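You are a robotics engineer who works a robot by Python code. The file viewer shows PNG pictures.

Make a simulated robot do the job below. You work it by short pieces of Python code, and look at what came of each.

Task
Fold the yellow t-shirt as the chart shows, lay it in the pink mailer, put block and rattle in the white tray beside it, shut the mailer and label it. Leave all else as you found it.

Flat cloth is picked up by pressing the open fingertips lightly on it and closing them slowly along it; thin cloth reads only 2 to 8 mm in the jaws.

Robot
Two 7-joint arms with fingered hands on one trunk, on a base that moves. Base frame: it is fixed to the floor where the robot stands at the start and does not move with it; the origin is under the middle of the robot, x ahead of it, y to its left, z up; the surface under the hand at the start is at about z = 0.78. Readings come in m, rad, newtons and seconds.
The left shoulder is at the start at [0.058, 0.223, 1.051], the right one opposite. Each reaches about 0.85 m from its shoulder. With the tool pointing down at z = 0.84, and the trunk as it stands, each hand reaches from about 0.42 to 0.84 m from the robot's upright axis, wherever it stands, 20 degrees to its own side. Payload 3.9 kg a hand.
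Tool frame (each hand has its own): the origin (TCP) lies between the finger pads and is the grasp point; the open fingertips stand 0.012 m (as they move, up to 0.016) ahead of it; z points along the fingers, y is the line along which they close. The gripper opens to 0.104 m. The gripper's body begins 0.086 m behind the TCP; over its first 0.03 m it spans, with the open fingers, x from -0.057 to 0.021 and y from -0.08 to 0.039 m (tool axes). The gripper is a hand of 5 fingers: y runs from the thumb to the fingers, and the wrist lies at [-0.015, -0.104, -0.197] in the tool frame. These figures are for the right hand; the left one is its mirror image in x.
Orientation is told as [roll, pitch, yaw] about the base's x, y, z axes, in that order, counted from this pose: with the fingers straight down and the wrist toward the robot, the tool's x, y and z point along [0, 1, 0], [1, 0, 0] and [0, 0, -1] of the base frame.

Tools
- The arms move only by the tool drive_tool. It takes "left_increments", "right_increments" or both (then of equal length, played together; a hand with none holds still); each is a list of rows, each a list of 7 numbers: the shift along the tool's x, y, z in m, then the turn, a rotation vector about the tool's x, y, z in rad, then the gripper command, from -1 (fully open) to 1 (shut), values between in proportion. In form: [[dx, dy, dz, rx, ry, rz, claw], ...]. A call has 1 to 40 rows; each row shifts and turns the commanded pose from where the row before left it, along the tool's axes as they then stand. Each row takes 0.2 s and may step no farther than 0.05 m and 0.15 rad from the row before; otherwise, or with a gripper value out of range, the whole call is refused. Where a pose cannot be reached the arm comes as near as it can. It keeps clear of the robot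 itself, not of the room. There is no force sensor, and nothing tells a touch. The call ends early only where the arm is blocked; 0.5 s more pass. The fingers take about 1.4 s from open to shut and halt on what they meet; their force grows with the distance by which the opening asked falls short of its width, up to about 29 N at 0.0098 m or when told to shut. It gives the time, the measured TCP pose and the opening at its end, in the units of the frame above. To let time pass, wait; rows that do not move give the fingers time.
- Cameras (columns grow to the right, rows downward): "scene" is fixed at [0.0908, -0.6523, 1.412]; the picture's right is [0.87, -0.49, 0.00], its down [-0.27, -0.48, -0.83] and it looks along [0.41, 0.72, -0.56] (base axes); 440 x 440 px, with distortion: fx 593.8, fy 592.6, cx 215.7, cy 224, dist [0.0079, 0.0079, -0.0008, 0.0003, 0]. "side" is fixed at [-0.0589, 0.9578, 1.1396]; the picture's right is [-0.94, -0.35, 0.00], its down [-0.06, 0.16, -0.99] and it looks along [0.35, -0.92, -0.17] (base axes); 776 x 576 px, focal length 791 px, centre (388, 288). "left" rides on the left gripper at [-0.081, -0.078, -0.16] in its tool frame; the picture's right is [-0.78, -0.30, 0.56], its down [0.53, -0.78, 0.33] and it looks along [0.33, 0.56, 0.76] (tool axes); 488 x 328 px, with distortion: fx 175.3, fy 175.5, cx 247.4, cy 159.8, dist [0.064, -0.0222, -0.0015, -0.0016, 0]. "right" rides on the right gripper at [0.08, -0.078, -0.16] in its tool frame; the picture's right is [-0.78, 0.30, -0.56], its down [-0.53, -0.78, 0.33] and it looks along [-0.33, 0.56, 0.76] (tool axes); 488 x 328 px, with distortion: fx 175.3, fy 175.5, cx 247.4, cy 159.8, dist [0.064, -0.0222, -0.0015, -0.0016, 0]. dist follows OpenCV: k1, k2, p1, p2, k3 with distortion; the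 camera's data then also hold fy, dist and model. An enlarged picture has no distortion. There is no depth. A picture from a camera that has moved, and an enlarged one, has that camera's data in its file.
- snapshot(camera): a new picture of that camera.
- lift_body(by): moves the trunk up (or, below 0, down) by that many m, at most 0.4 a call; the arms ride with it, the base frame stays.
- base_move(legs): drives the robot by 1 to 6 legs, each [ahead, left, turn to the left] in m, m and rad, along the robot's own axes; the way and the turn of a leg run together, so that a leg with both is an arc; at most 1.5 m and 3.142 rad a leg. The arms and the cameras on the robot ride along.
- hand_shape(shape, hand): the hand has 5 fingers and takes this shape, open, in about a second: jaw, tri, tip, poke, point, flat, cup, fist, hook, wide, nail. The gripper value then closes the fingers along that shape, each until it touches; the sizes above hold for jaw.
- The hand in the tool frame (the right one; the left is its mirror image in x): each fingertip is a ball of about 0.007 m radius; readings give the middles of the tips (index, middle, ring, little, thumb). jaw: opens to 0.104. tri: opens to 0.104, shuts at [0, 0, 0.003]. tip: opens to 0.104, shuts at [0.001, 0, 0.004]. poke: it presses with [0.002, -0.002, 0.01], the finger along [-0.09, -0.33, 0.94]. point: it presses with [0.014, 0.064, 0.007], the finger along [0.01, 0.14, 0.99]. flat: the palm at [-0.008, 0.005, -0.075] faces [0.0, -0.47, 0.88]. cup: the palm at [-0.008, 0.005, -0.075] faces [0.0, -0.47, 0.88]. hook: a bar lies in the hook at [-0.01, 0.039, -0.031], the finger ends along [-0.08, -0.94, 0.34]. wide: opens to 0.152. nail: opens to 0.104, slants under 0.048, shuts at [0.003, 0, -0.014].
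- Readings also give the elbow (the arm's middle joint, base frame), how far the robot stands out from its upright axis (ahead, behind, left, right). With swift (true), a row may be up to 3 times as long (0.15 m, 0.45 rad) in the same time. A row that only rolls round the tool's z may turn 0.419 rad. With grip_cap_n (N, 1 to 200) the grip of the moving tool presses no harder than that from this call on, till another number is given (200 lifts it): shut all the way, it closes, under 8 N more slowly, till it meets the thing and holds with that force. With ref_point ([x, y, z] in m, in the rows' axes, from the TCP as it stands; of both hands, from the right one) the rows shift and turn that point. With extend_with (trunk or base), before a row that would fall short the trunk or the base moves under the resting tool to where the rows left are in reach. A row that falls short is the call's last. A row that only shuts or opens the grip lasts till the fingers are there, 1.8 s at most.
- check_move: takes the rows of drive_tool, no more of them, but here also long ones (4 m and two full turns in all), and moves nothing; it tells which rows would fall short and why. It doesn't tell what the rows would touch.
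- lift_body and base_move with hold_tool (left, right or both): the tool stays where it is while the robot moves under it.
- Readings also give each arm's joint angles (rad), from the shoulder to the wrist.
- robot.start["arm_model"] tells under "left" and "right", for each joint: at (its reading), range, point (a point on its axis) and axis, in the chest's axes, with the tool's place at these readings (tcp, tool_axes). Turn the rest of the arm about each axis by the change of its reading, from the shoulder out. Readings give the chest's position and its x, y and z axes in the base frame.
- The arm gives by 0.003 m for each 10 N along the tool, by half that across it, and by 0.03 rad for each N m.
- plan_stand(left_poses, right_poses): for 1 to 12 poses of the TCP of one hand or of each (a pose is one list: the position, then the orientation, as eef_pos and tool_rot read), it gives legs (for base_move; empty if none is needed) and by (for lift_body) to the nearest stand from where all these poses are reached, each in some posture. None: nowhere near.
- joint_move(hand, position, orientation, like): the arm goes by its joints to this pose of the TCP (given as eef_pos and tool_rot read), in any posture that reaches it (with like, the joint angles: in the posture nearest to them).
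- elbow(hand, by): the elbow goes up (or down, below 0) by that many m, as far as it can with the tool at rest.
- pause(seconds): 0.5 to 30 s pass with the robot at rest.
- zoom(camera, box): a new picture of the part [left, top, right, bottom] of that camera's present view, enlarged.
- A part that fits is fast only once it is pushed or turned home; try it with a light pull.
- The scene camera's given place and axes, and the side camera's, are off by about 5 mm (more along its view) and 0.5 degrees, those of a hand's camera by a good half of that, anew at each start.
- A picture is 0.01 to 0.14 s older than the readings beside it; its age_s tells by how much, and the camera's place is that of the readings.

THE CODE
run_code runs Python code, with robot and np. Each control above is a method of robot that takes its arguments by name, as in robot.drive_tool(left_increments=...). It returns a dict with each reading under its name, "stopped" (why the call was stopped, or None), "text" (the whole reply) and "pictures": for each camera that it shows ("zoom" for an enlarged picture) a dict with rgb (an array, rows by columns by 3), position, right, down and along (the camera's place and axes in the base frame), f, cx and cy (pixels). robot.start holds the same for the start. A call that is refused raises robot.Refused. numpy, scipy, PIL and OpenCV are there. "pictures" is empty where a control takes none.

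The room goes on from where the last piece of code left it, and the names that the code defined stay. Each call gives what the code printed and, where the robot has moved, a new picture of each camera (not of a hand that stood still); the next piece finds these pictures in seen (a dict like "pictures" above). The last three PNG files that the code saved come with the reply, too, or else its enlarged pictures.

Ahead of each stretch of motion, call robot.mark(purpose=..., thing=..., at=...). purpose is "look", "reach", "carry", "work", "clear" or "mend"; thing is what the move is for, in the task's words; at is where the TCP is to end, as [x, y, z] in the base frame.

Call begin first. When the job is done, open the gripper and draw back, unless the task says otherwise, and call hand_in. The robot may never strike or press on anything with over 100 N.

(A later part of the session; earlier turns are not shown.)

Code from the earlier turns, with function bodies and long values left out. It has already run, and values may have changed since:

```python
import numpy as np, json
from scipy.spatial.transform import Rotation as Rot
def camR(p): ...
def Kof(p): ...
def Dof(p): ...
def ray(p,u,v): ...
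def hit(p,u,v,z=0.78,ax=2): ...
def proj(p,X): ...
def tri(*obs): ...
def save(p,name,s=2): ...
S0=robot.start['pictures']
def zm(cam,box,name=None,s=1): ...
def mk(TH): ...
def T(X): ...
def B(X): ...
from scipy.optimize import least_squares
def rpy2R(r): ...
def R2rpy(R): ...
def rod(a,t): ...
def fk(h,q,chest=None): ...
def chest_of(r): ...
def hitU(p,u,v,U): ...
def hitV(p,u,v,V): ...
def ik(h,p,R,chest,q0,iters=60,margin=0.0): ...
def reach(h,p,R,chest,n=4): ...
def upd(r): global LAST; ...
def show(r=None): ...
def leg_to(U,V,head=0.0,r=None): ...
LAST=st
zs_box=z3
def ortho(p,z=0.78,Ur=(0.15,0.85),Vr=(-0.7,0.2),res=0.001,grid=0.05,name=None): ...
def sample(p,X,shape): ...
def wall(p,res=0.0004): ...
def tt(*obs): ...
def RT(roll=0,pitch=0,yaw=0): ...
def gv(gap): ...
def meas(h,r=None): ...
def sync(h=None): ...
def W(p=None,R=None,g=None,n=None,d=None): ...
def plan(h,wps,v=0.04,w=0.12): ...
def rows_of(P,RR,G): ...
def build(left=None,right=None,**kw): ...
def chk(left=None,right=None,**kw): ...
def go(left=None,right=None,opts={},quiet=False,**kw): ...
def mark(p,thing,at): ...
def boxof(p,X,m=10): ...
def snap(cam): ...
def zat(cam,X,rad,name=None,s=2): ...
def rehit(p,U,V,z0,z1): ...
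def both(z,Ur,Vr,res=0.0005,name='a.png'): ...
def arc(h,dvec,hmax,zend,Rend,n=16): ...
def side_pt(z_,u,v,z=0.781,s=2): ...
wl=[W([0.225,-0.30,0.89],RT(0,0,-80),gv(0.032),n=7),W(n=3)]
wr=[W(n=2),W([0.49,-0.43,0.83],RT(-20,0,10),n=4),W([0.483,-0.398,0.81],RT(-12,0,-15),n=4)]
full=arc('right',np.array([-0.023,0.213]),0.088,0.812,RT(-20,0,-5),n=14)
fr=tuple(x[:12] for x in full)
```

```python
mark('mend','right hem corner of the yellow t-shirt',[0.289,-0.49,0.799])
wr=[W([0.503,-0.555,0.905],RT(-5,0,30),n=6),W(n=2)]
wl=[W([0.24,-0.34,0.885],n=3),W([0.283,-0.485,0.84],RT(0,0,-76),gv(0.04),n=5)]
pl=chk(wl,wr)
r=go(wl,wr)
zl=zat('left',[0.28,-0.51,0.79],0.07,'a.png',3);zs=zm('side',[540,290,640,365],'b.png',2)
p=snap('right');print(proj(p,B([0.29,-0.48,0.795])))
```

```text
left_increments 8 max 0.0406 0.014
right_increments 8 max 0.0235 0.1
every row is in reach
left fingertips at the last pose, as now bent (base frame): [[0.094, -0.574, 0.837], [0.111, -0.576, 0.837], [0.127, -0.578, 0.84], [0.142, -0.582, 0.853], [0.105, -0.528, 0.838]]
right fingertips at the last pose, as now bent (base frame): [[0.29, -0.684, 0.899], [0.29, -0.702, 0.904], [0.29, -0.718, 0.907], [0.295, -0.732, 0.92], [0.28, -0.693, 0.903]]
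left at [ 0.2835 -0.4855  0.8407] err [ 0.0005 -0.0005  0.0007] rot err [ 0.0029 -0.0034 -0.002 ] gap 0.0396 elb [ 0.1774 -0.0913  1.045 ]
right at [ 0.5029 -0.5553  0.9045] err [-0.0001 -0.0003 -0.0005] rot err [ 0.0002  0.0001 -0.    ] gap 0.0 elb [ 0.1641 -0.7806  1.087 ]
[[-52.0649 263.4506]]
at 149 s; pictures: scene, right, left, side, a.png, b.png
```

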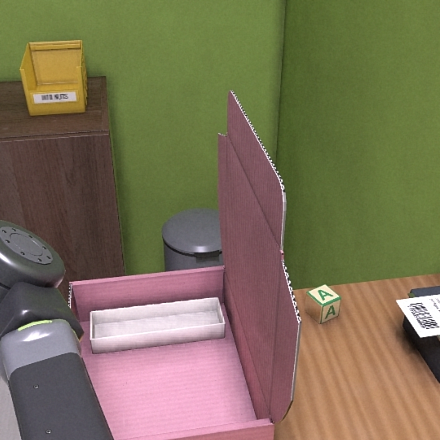

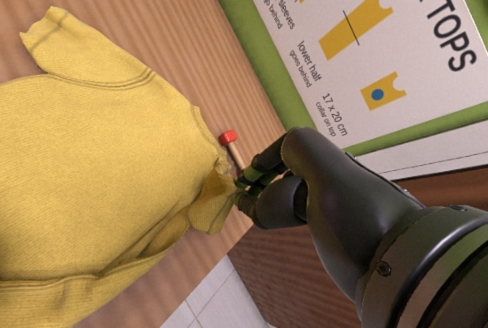

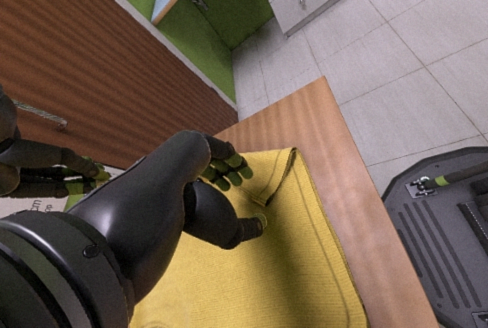

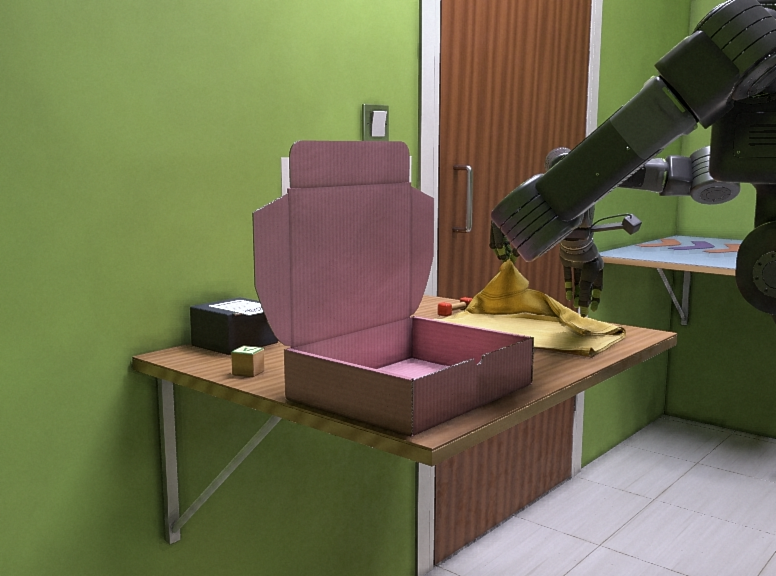

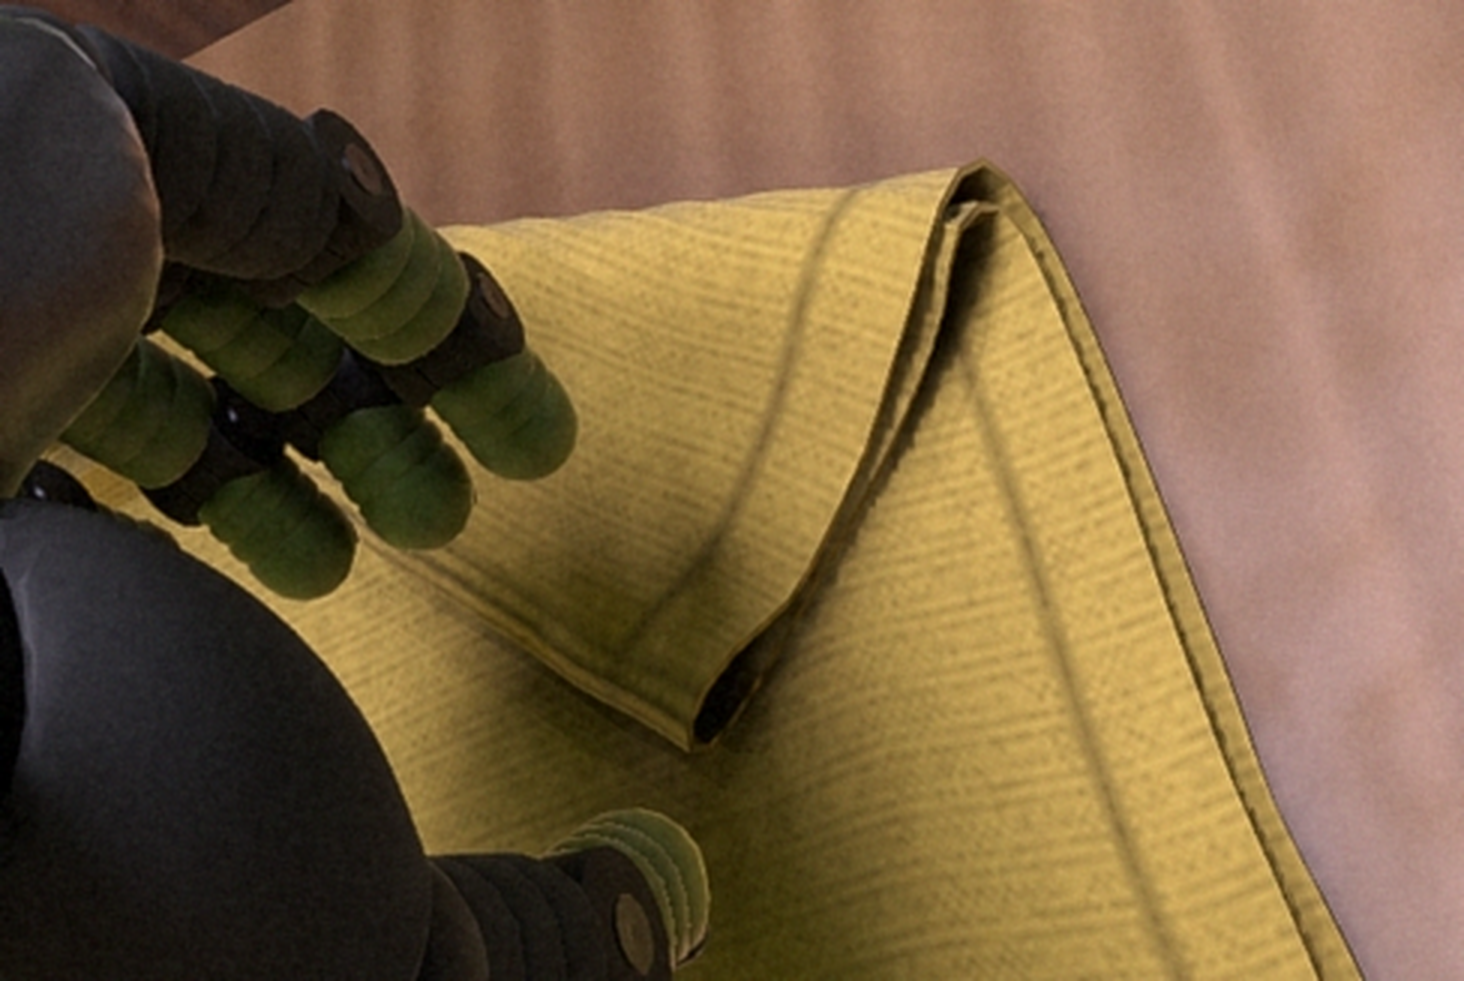

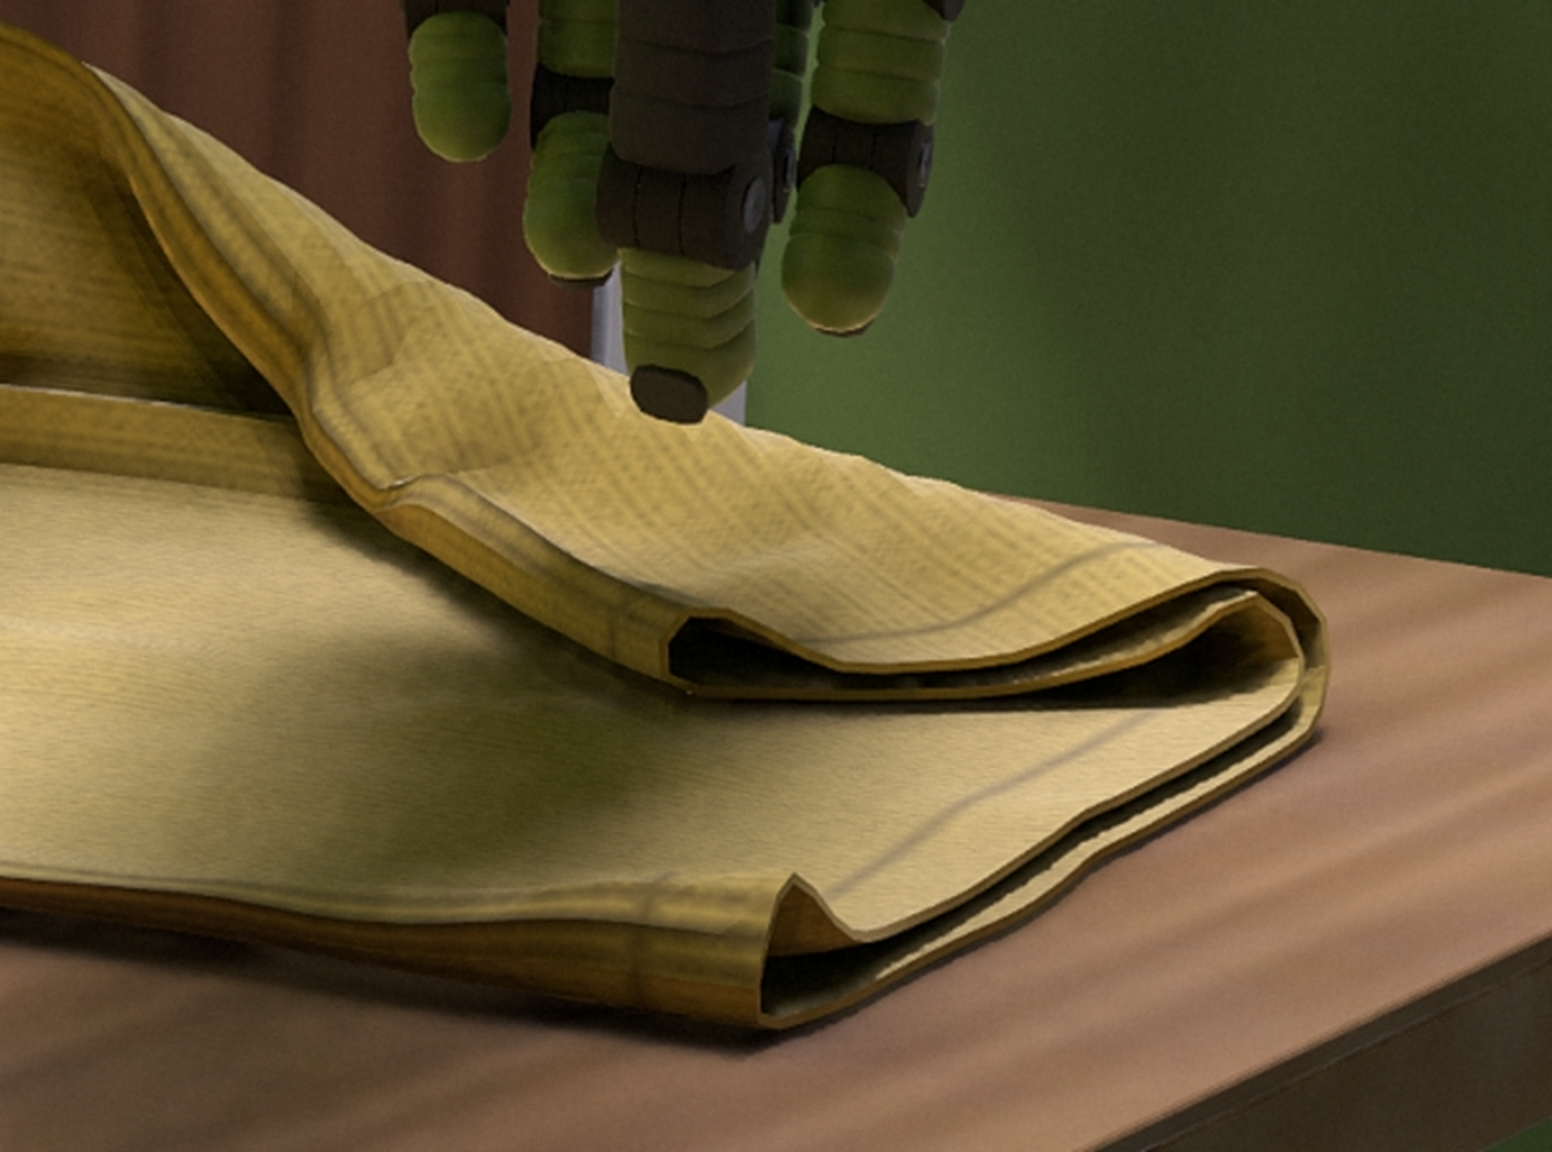

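```python
def tips(h,r=None):
    r=r or LAST;p,R=meas(h,r);return p+np.array(r[h+'_fingertips'])@R.T
def zoom2full(z_,u,v,full):
    o,d=ray(z_,u,v);return proj(full,o+d)[0]
tl=tips('left');print(tl)
SD0=dict(S0['side'])
zA=zs_box
corr=[(tl[0],zoom2full(zs,838/2,275/2,SD0)),(tl[3],zoom2full(zs,460/2,108/2,SD0)),(tl[4],zoom2full(zs,690/2,355/2,SD0)),(tl[2],zoom2full(zs,575/2,222/2,SD0)),
      (np.array([0.171,-0.650,0.780]),np.array([676.8,333.2])),(np.array([0.8266,0.1513,0.780]),np.array([133,358.])),(np.array([0.4472,-0.2123,1.0608]),zoom2full(zA,499,134,SD0))]
def adj(p,x):
    q=dict(p);R=Rot.from_rotvec(x[:3]).as_matrix()
    for k in ['right','down','along']: q[k]=R@np.array(p[k])
    q['position']=np.array(p['position'])+x[3:];return q
def res(x): 
    q=adj(SD0,x);return np.r_[np.concatenate([proj(q,B(X))[0]-uv for X,uv in corr])/0.8,x[:3]/0.009,x[3:]/0.005]
print(res(np.zeros(6)).round(1));XS=least_squares(res,np.zeros(6)).x;print(XS,res(XS).round(1))
def fs(p): return adj(p,XS)
print('corner',tt((zl,695/3,745/3),(fs(zs),668/2,675/2)))
print('loop top',tt((zl,980/3,160/3),(fs(zs),1290/2,585/2)))
print('hem L',T(hit(fs(zs),765/2,1025/2,0.781)))
```

```text
[[ 0.2838 -0.5131  0.8357]
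 [ 0.3006 -0.5088  0.8367]
 [ 0.3164 -0.5068  0.8401]
 [ 0.3323 -0.5045  0.8529]
 [ 0.277  -0.4583  0.8375]]
[ 2.4  3.4  2.3  3.   2.1  2.   2.6  2.9  2.9  2.5  0.3  1.9  1.3 -0.1
  0.   0.   0.   0.   0.   0. ]
[ 0.0035 -0.0001 -0.0023 -0.0007  0.0044  0.0027] [ 0.   1.   0.1  0.7 -0.2 -0.5  0.3  0.5  0.1 -0.3  0.1  0.3 -0.4 -1.6
  0.4 -0.  -0.3 -0.1  0.9  0.5]
corner (array([ 0.2898, -0.4786,  0.7919]), [0.002, 0.002])
loop top (array([ 0.2342, -0.5413,  0.7997]), [0.0005, 0.0005])
hem L [ 0.2195 -0.3678  0.781 ]
at 149 s; pictures: none, as the robot has not moved
```

```python
wl=[W([0.293,-0.491,0.812],RT(0,0,-80),n=2),W([0.293,-0.491,0.7975],n=2),W(g=1,n=6),W(n=1),W([0.288,-0.503,0.83],n=3),W([0.268,-0.56,0.85],RT(0,0,-60),n=4),W([0.262,-0.60,0.832],RT(0,0,-50),n=3)]
pl=chk(wl,None)
r=go(wl,None)
zl=zat('left',[0.26,-0.57,0.80],0.08,'a.png',2);zs=zm('side',[440,240,680,380],'b.png',2)
```

```text
left_increments 21 max 0.0185 0.087
every row is in reach
left fingertips at the last pose, as now bent (base frame): [[0.048, -0.681, 0.828], [0.064, -0.675, 0.828], [0.079, -0.67, 0.831], [0.095, -0.666, 0.845], [0.035, -0.627, 0.829]]
left at [ 0.263  -0.6002  0.832 ] err [ 0.001  -0.0002  0.    ] rot err [ 0.0045 -0.0054  0.0052] gap 0.0037 elb [ 0.1629 -0.2103  1.022 ]
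at 155 s; pictures: scene, left, side, a.png, b.png
```

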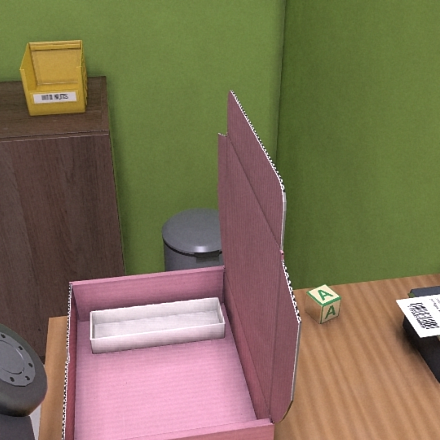

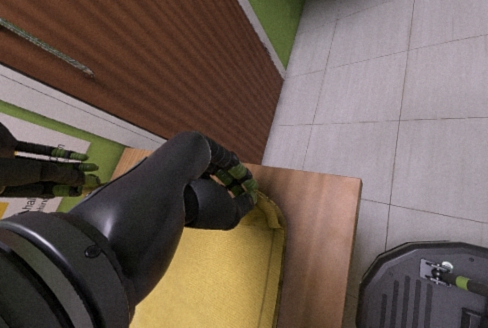

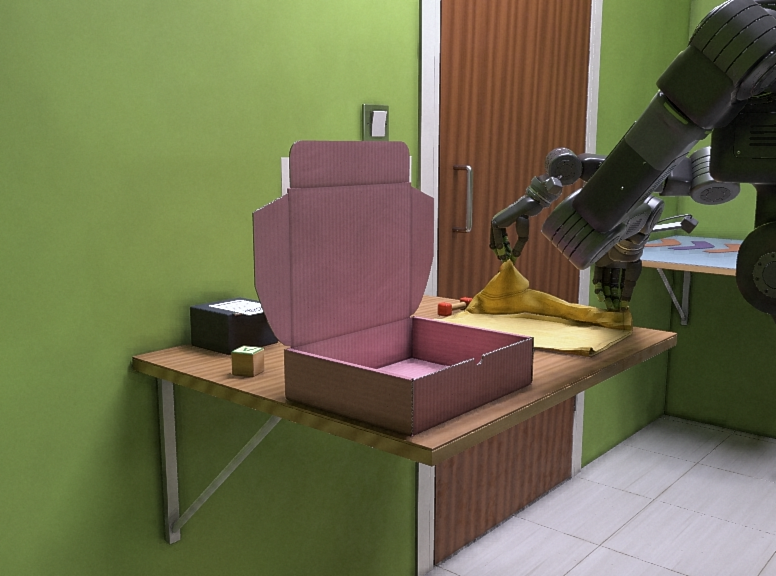

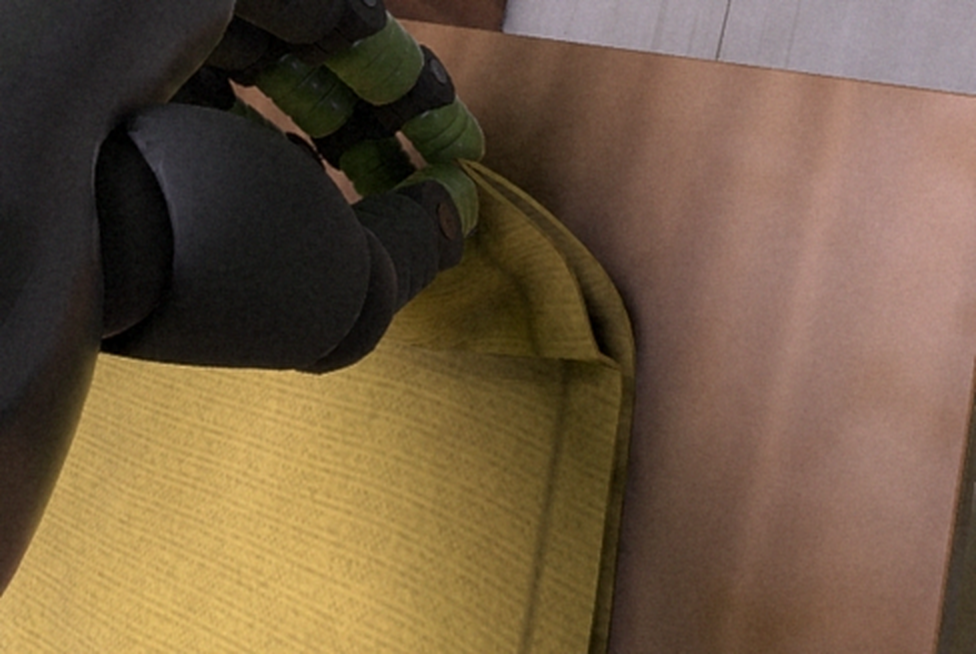

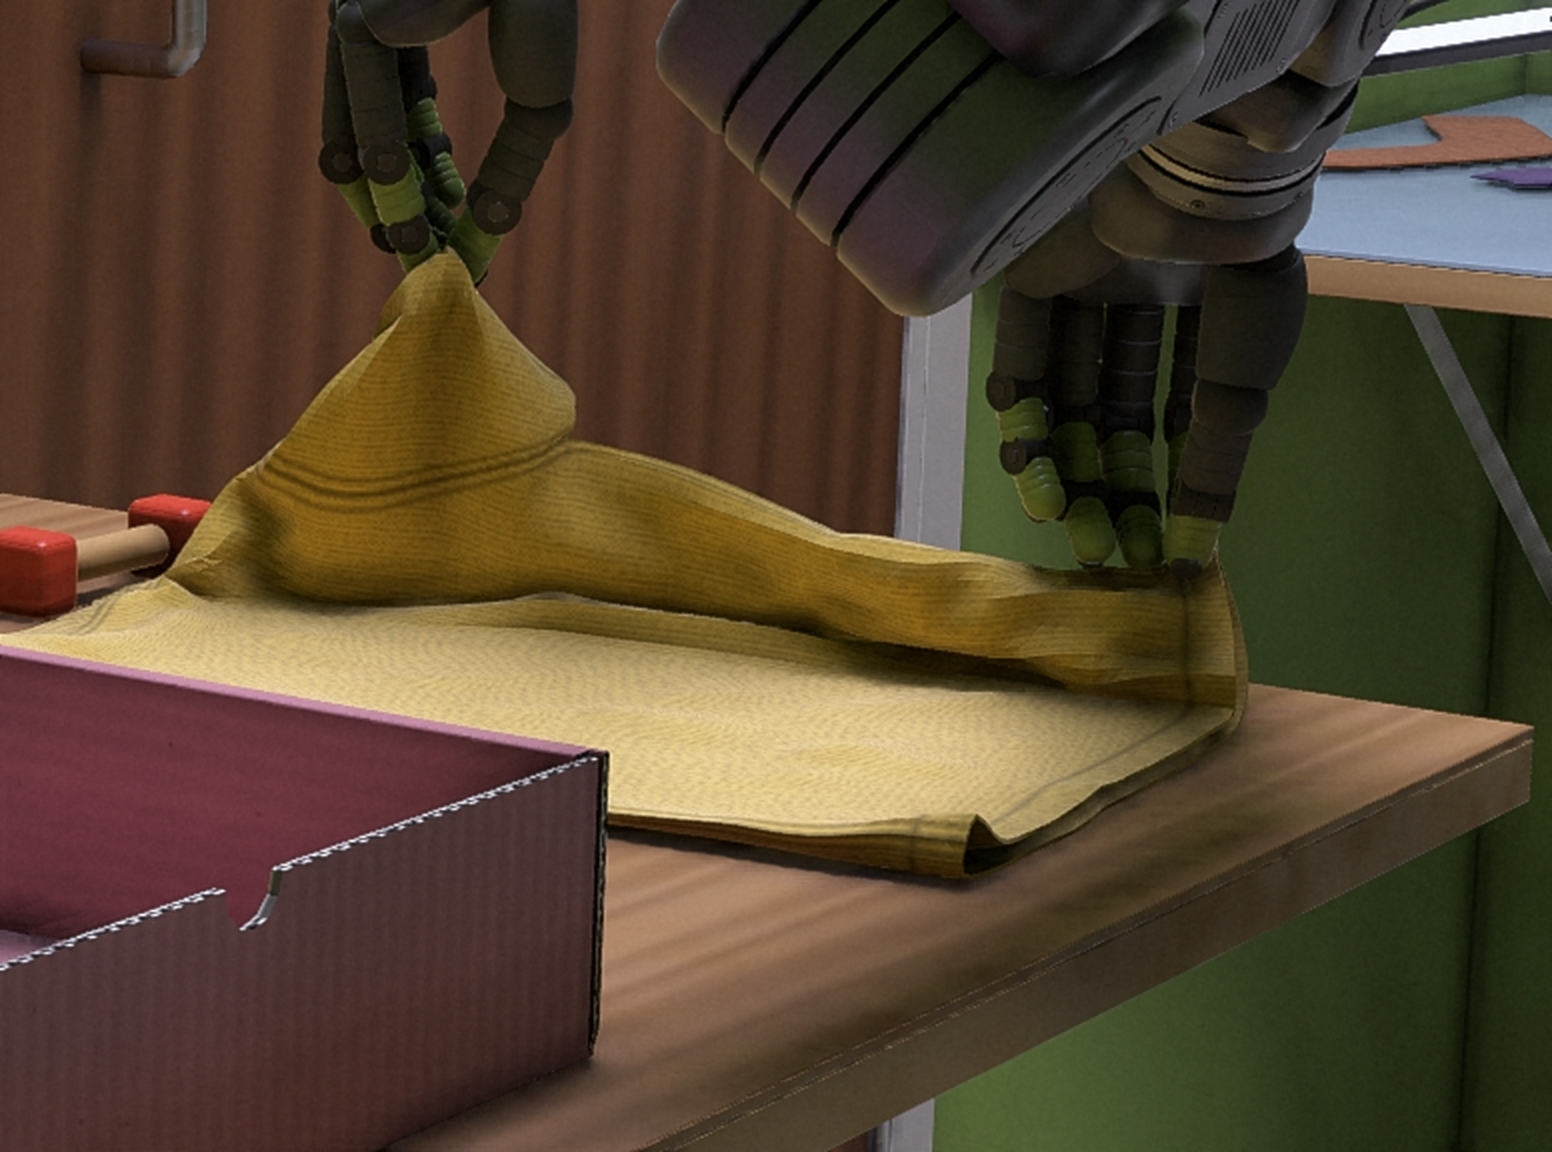

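```python
hl=T(hit(fs(zs),968/2,874/2,0.781));print(hl)
dv=hl[1]+0.3678
wl=[W([0.257,-0.575+dv,0.828],RT(0,-8,-48),n=3),W([0.249,-0.55+dv,0.814],RT(-4,-14,-46),n=3),W([0.246,-0.538+dv,0.803],RT(-6,-18,-45),n=2)]
wr=[W([0.498,-0.51,0.885],RT(-10,0,27),n=3),W([0.493,-0.468,0.842],RT(-17,0,22),n=3),W([0.492,-0.456,0.815],RT(-20,0,20),n=2)]
pl=chk(wl,wr)
r=go(wl,wr)
both(0.79,(0.17,0.65),(-0.70,-0.24),name='o1.png')
zs=zm('side',[440,240,680,380],'b.png',2)
```

```text
[ 0.221  -0.3724  0.781 ]
left_increments 8 max 0.0107 0.048
right_increments 8 max 0.0218 0.05
every row is in reach
left fingertips at the last pose, as now bent (base frame): [[0.047, -0.606, 0.803], [0.062, -0.596, 0.803], [0.075, -0.588, 0.801], [0.09, -0.579, 0.813], [0.048, -0.593, 0.802]]
right fingertips at the last pose, as now bent (base frame): [[0.314, -0.59, 0.807], [0.311, -0.606, 0.816], [0.308, -0.621, 0.824], [0.31, -0.631, 0.84], [0.303, -0.597, 0.813]]
left at [ 0.2472 -0.5428  0.8033] err [ 0.0012 -0.0002  0.0003] rot err [0.0027 0.0004 0.0005] gap 0.0041 elb [ 0.0965 -0.1087  0.977 ]
right at [ 0.4909 -0.4559  0.8139] err [-0.0011  0.0001 -0.0011] rot err [-0.0089  0.0042 -0.0005] gap 0.0 elb [ 0.1779 -0.6683  1.04  ]
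at 157 s; pictures: scene, right, left, side, o1.png, b.png
```

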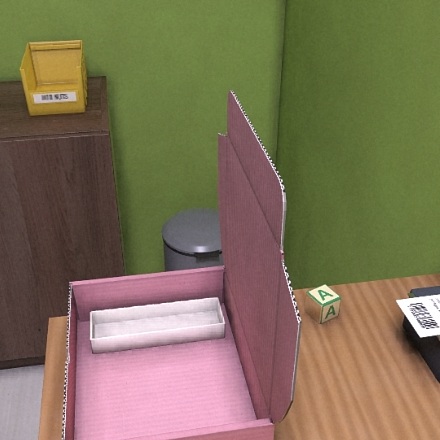

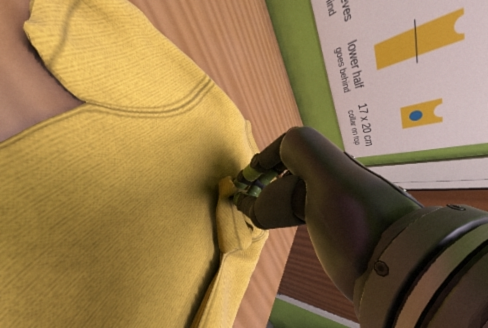

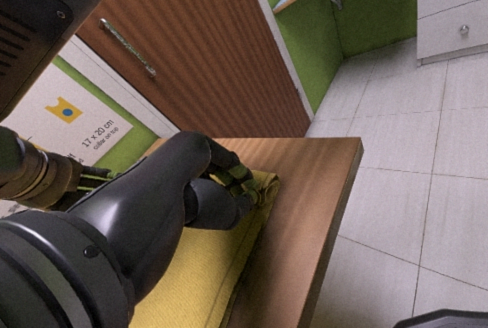

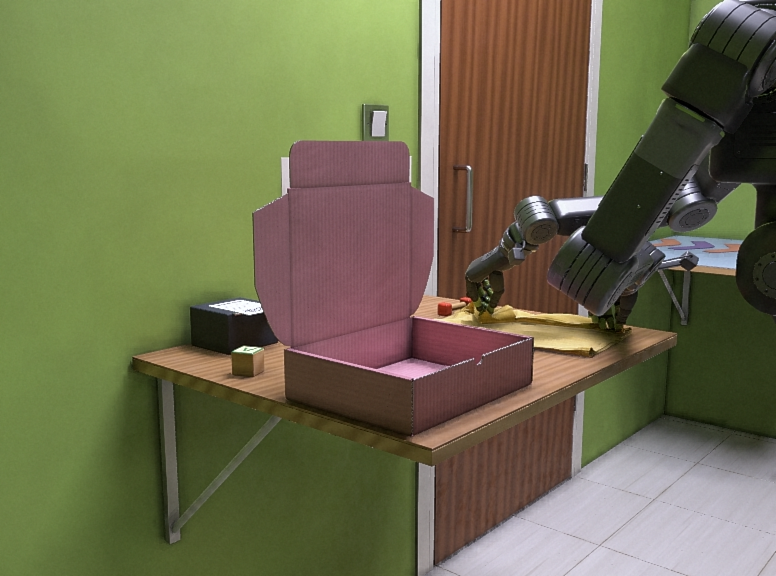

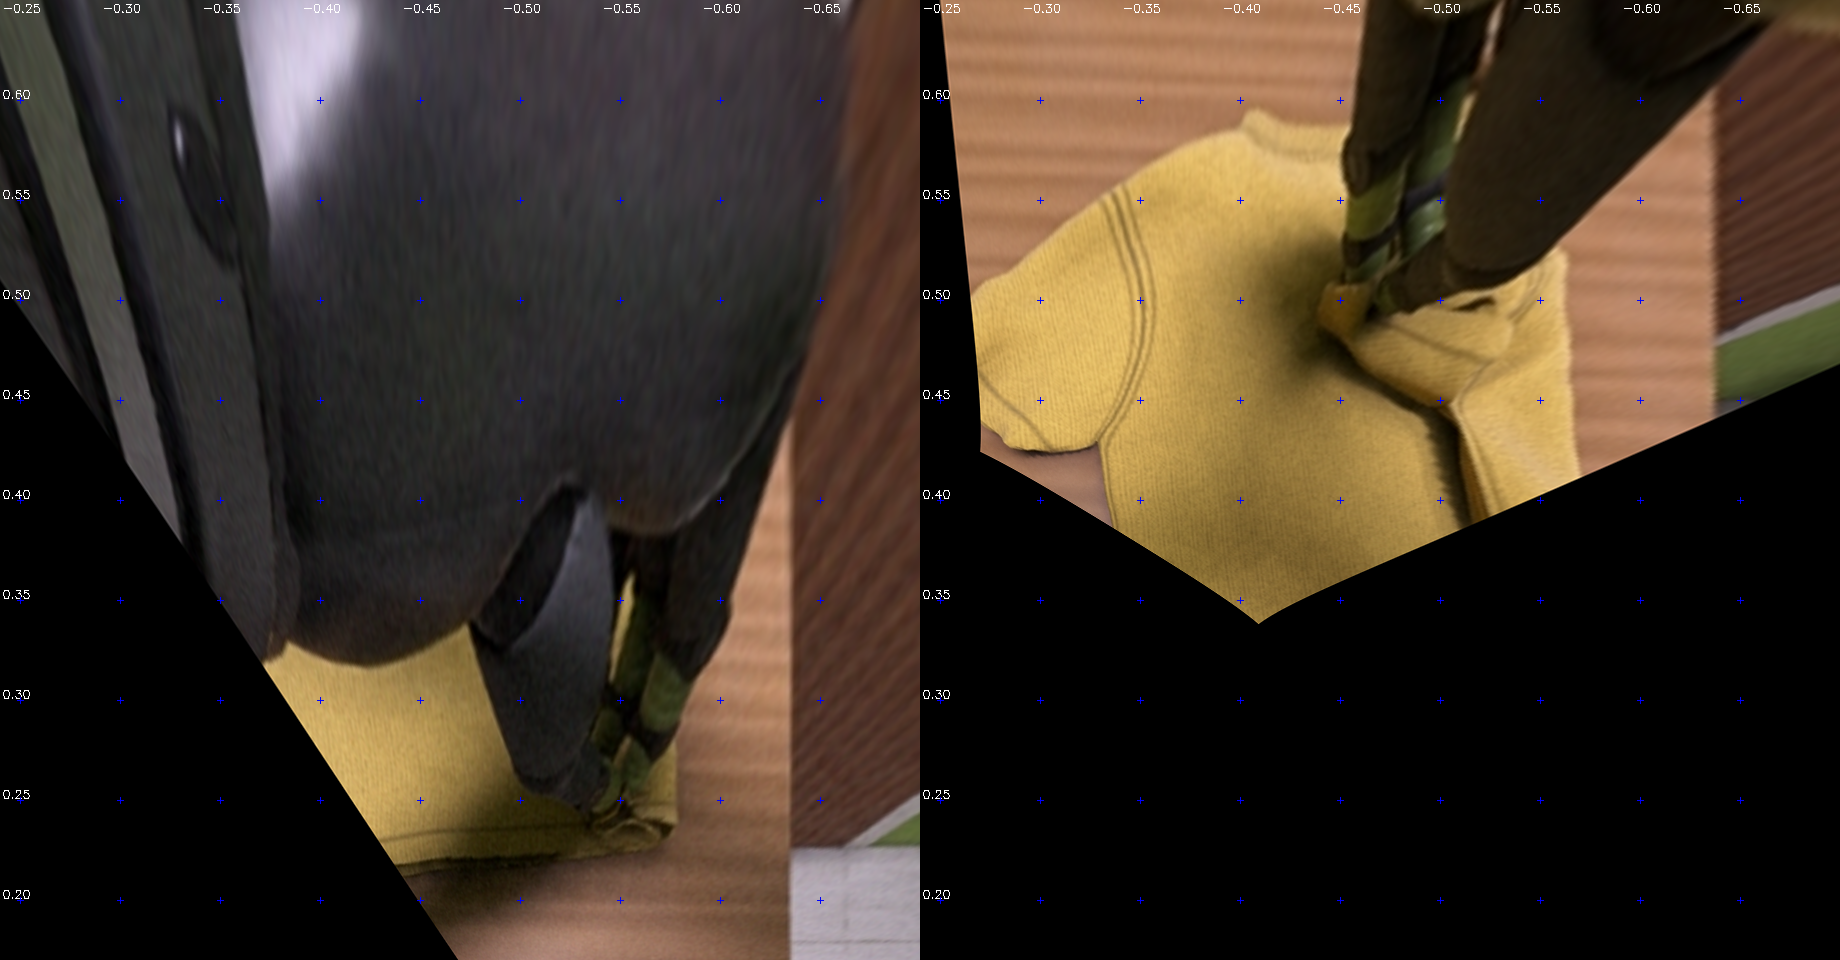

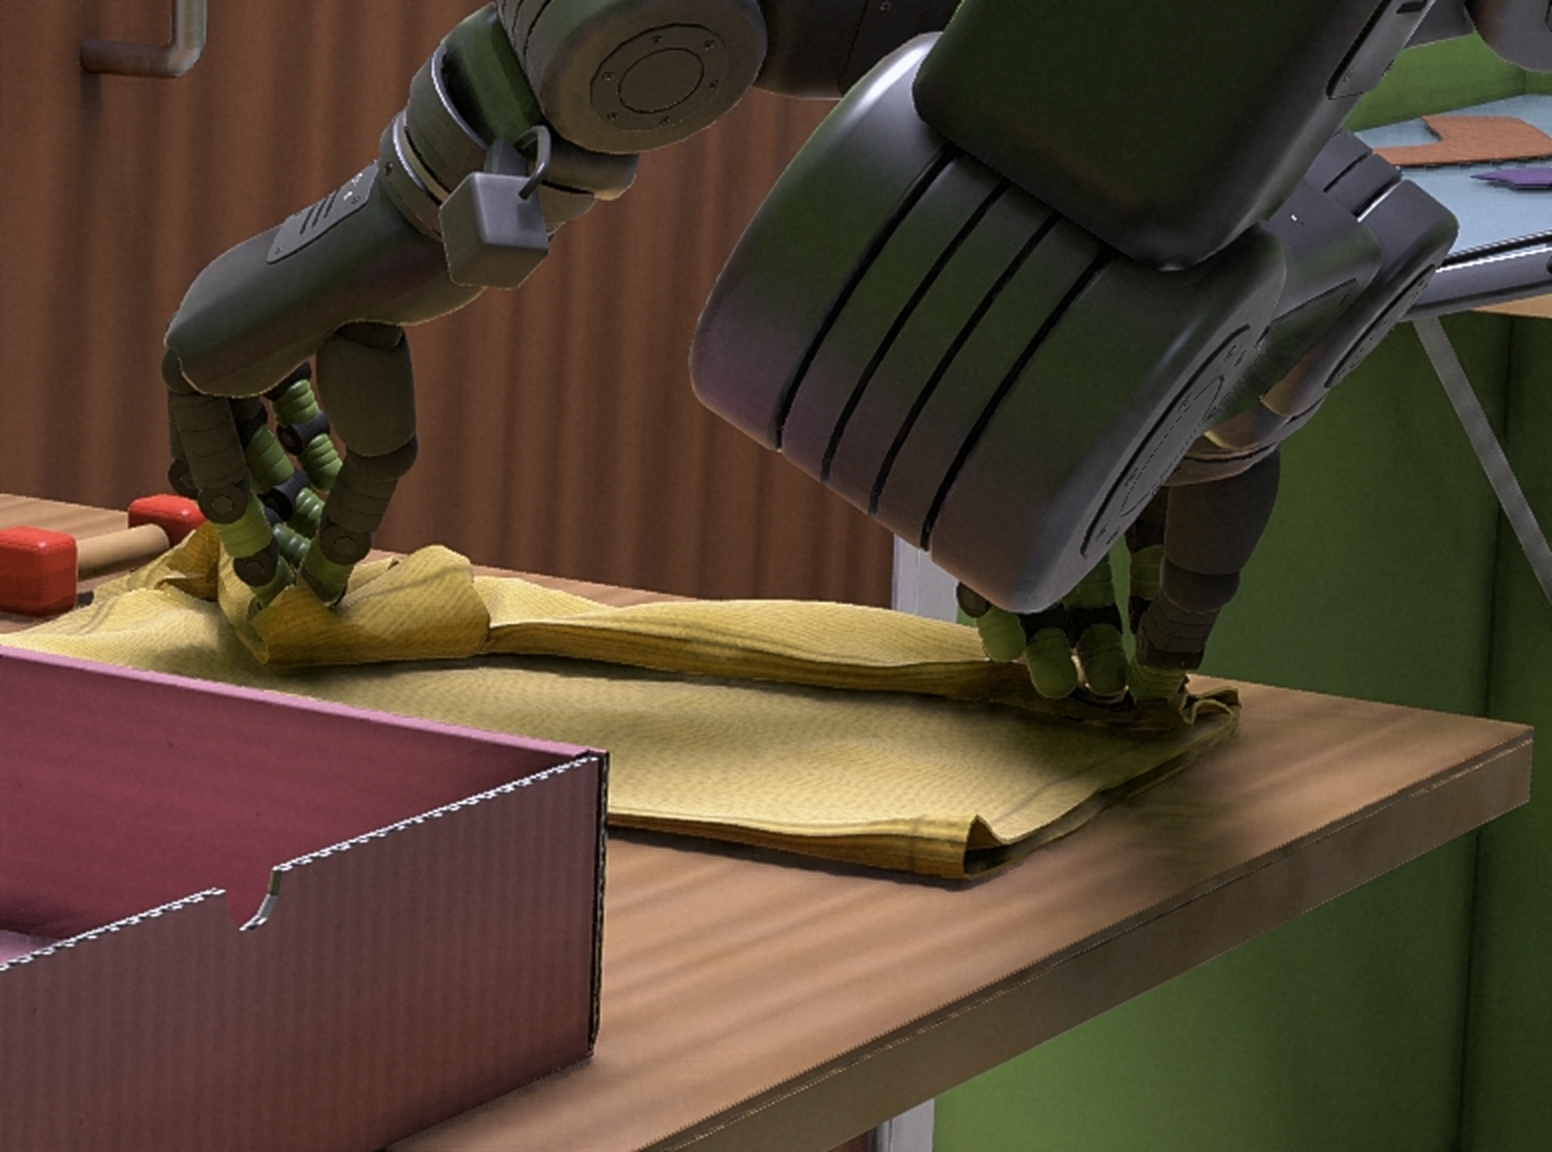

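```python
mark('reach','left side of the yellow t-shirt',[0.47,-0.26,0.80])
wl=[W(d=[0,0.002,0.002],g=gv(0.022),n=3),W(d=[-0.003,0.006,0.04],n=3),W([0.225,-0.36,0.89],RT(0,0,-80),gv(0.032),n=7)]
wr=[W(g=gv(0.022),n=3),W(d=[-0.002,0.008,0.04],n=3),W([0.48,-0.33,0.93],RT(0,0,55),gv(0.04),n=7)]
pl=chk(wl,wr)
r=go(wl,wr)
both(0.79,(0.17,0.65),(-0.68,-0.21),name='o1.png')
zs=zm('side',[440,240,680,380],'b.png',2)
```

```text
left_increments 13 max 0.0396 0.097
right_increments 13 max 0.0274 0.1
every row is in reach
left fingertips at the last pose, as now bent (base frame): [[0.082, -0.424, 0.887], [0.1, -0.424, 0.889], [0.116, -0.425, 0.89], [0.131, -0.429, 0.903], [0.09, -0.414, 0.89]]
right fingertips at the last pose, as now bent (base frame): [[0.341, -0.463, 0.924], [0.348, -0.479, 0.927], [0.355, -0.494, 0.929], [0.366, -0.505, 0.941], [0.336, -0.476, 0.927]]
left at [ 0.2253 -0.36    0.8907] err [0.0003 0.     0.0007] rot err [ 0.0005 -0.003   0.0018] gap 0.0311 elb [0.1743 0.0383 1.152 ]
right at [ 0.4797 -0.3288  0.9285] err [-0.0003  0.0012 -0.0015] rot err [-0.0074  0.0052 -0.0014] gap 0.0411 elb [ 0.2224 -0.6384  1.093 ]
at 161 s; pictures: scene, right, left, side, o1.png, b.png
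```

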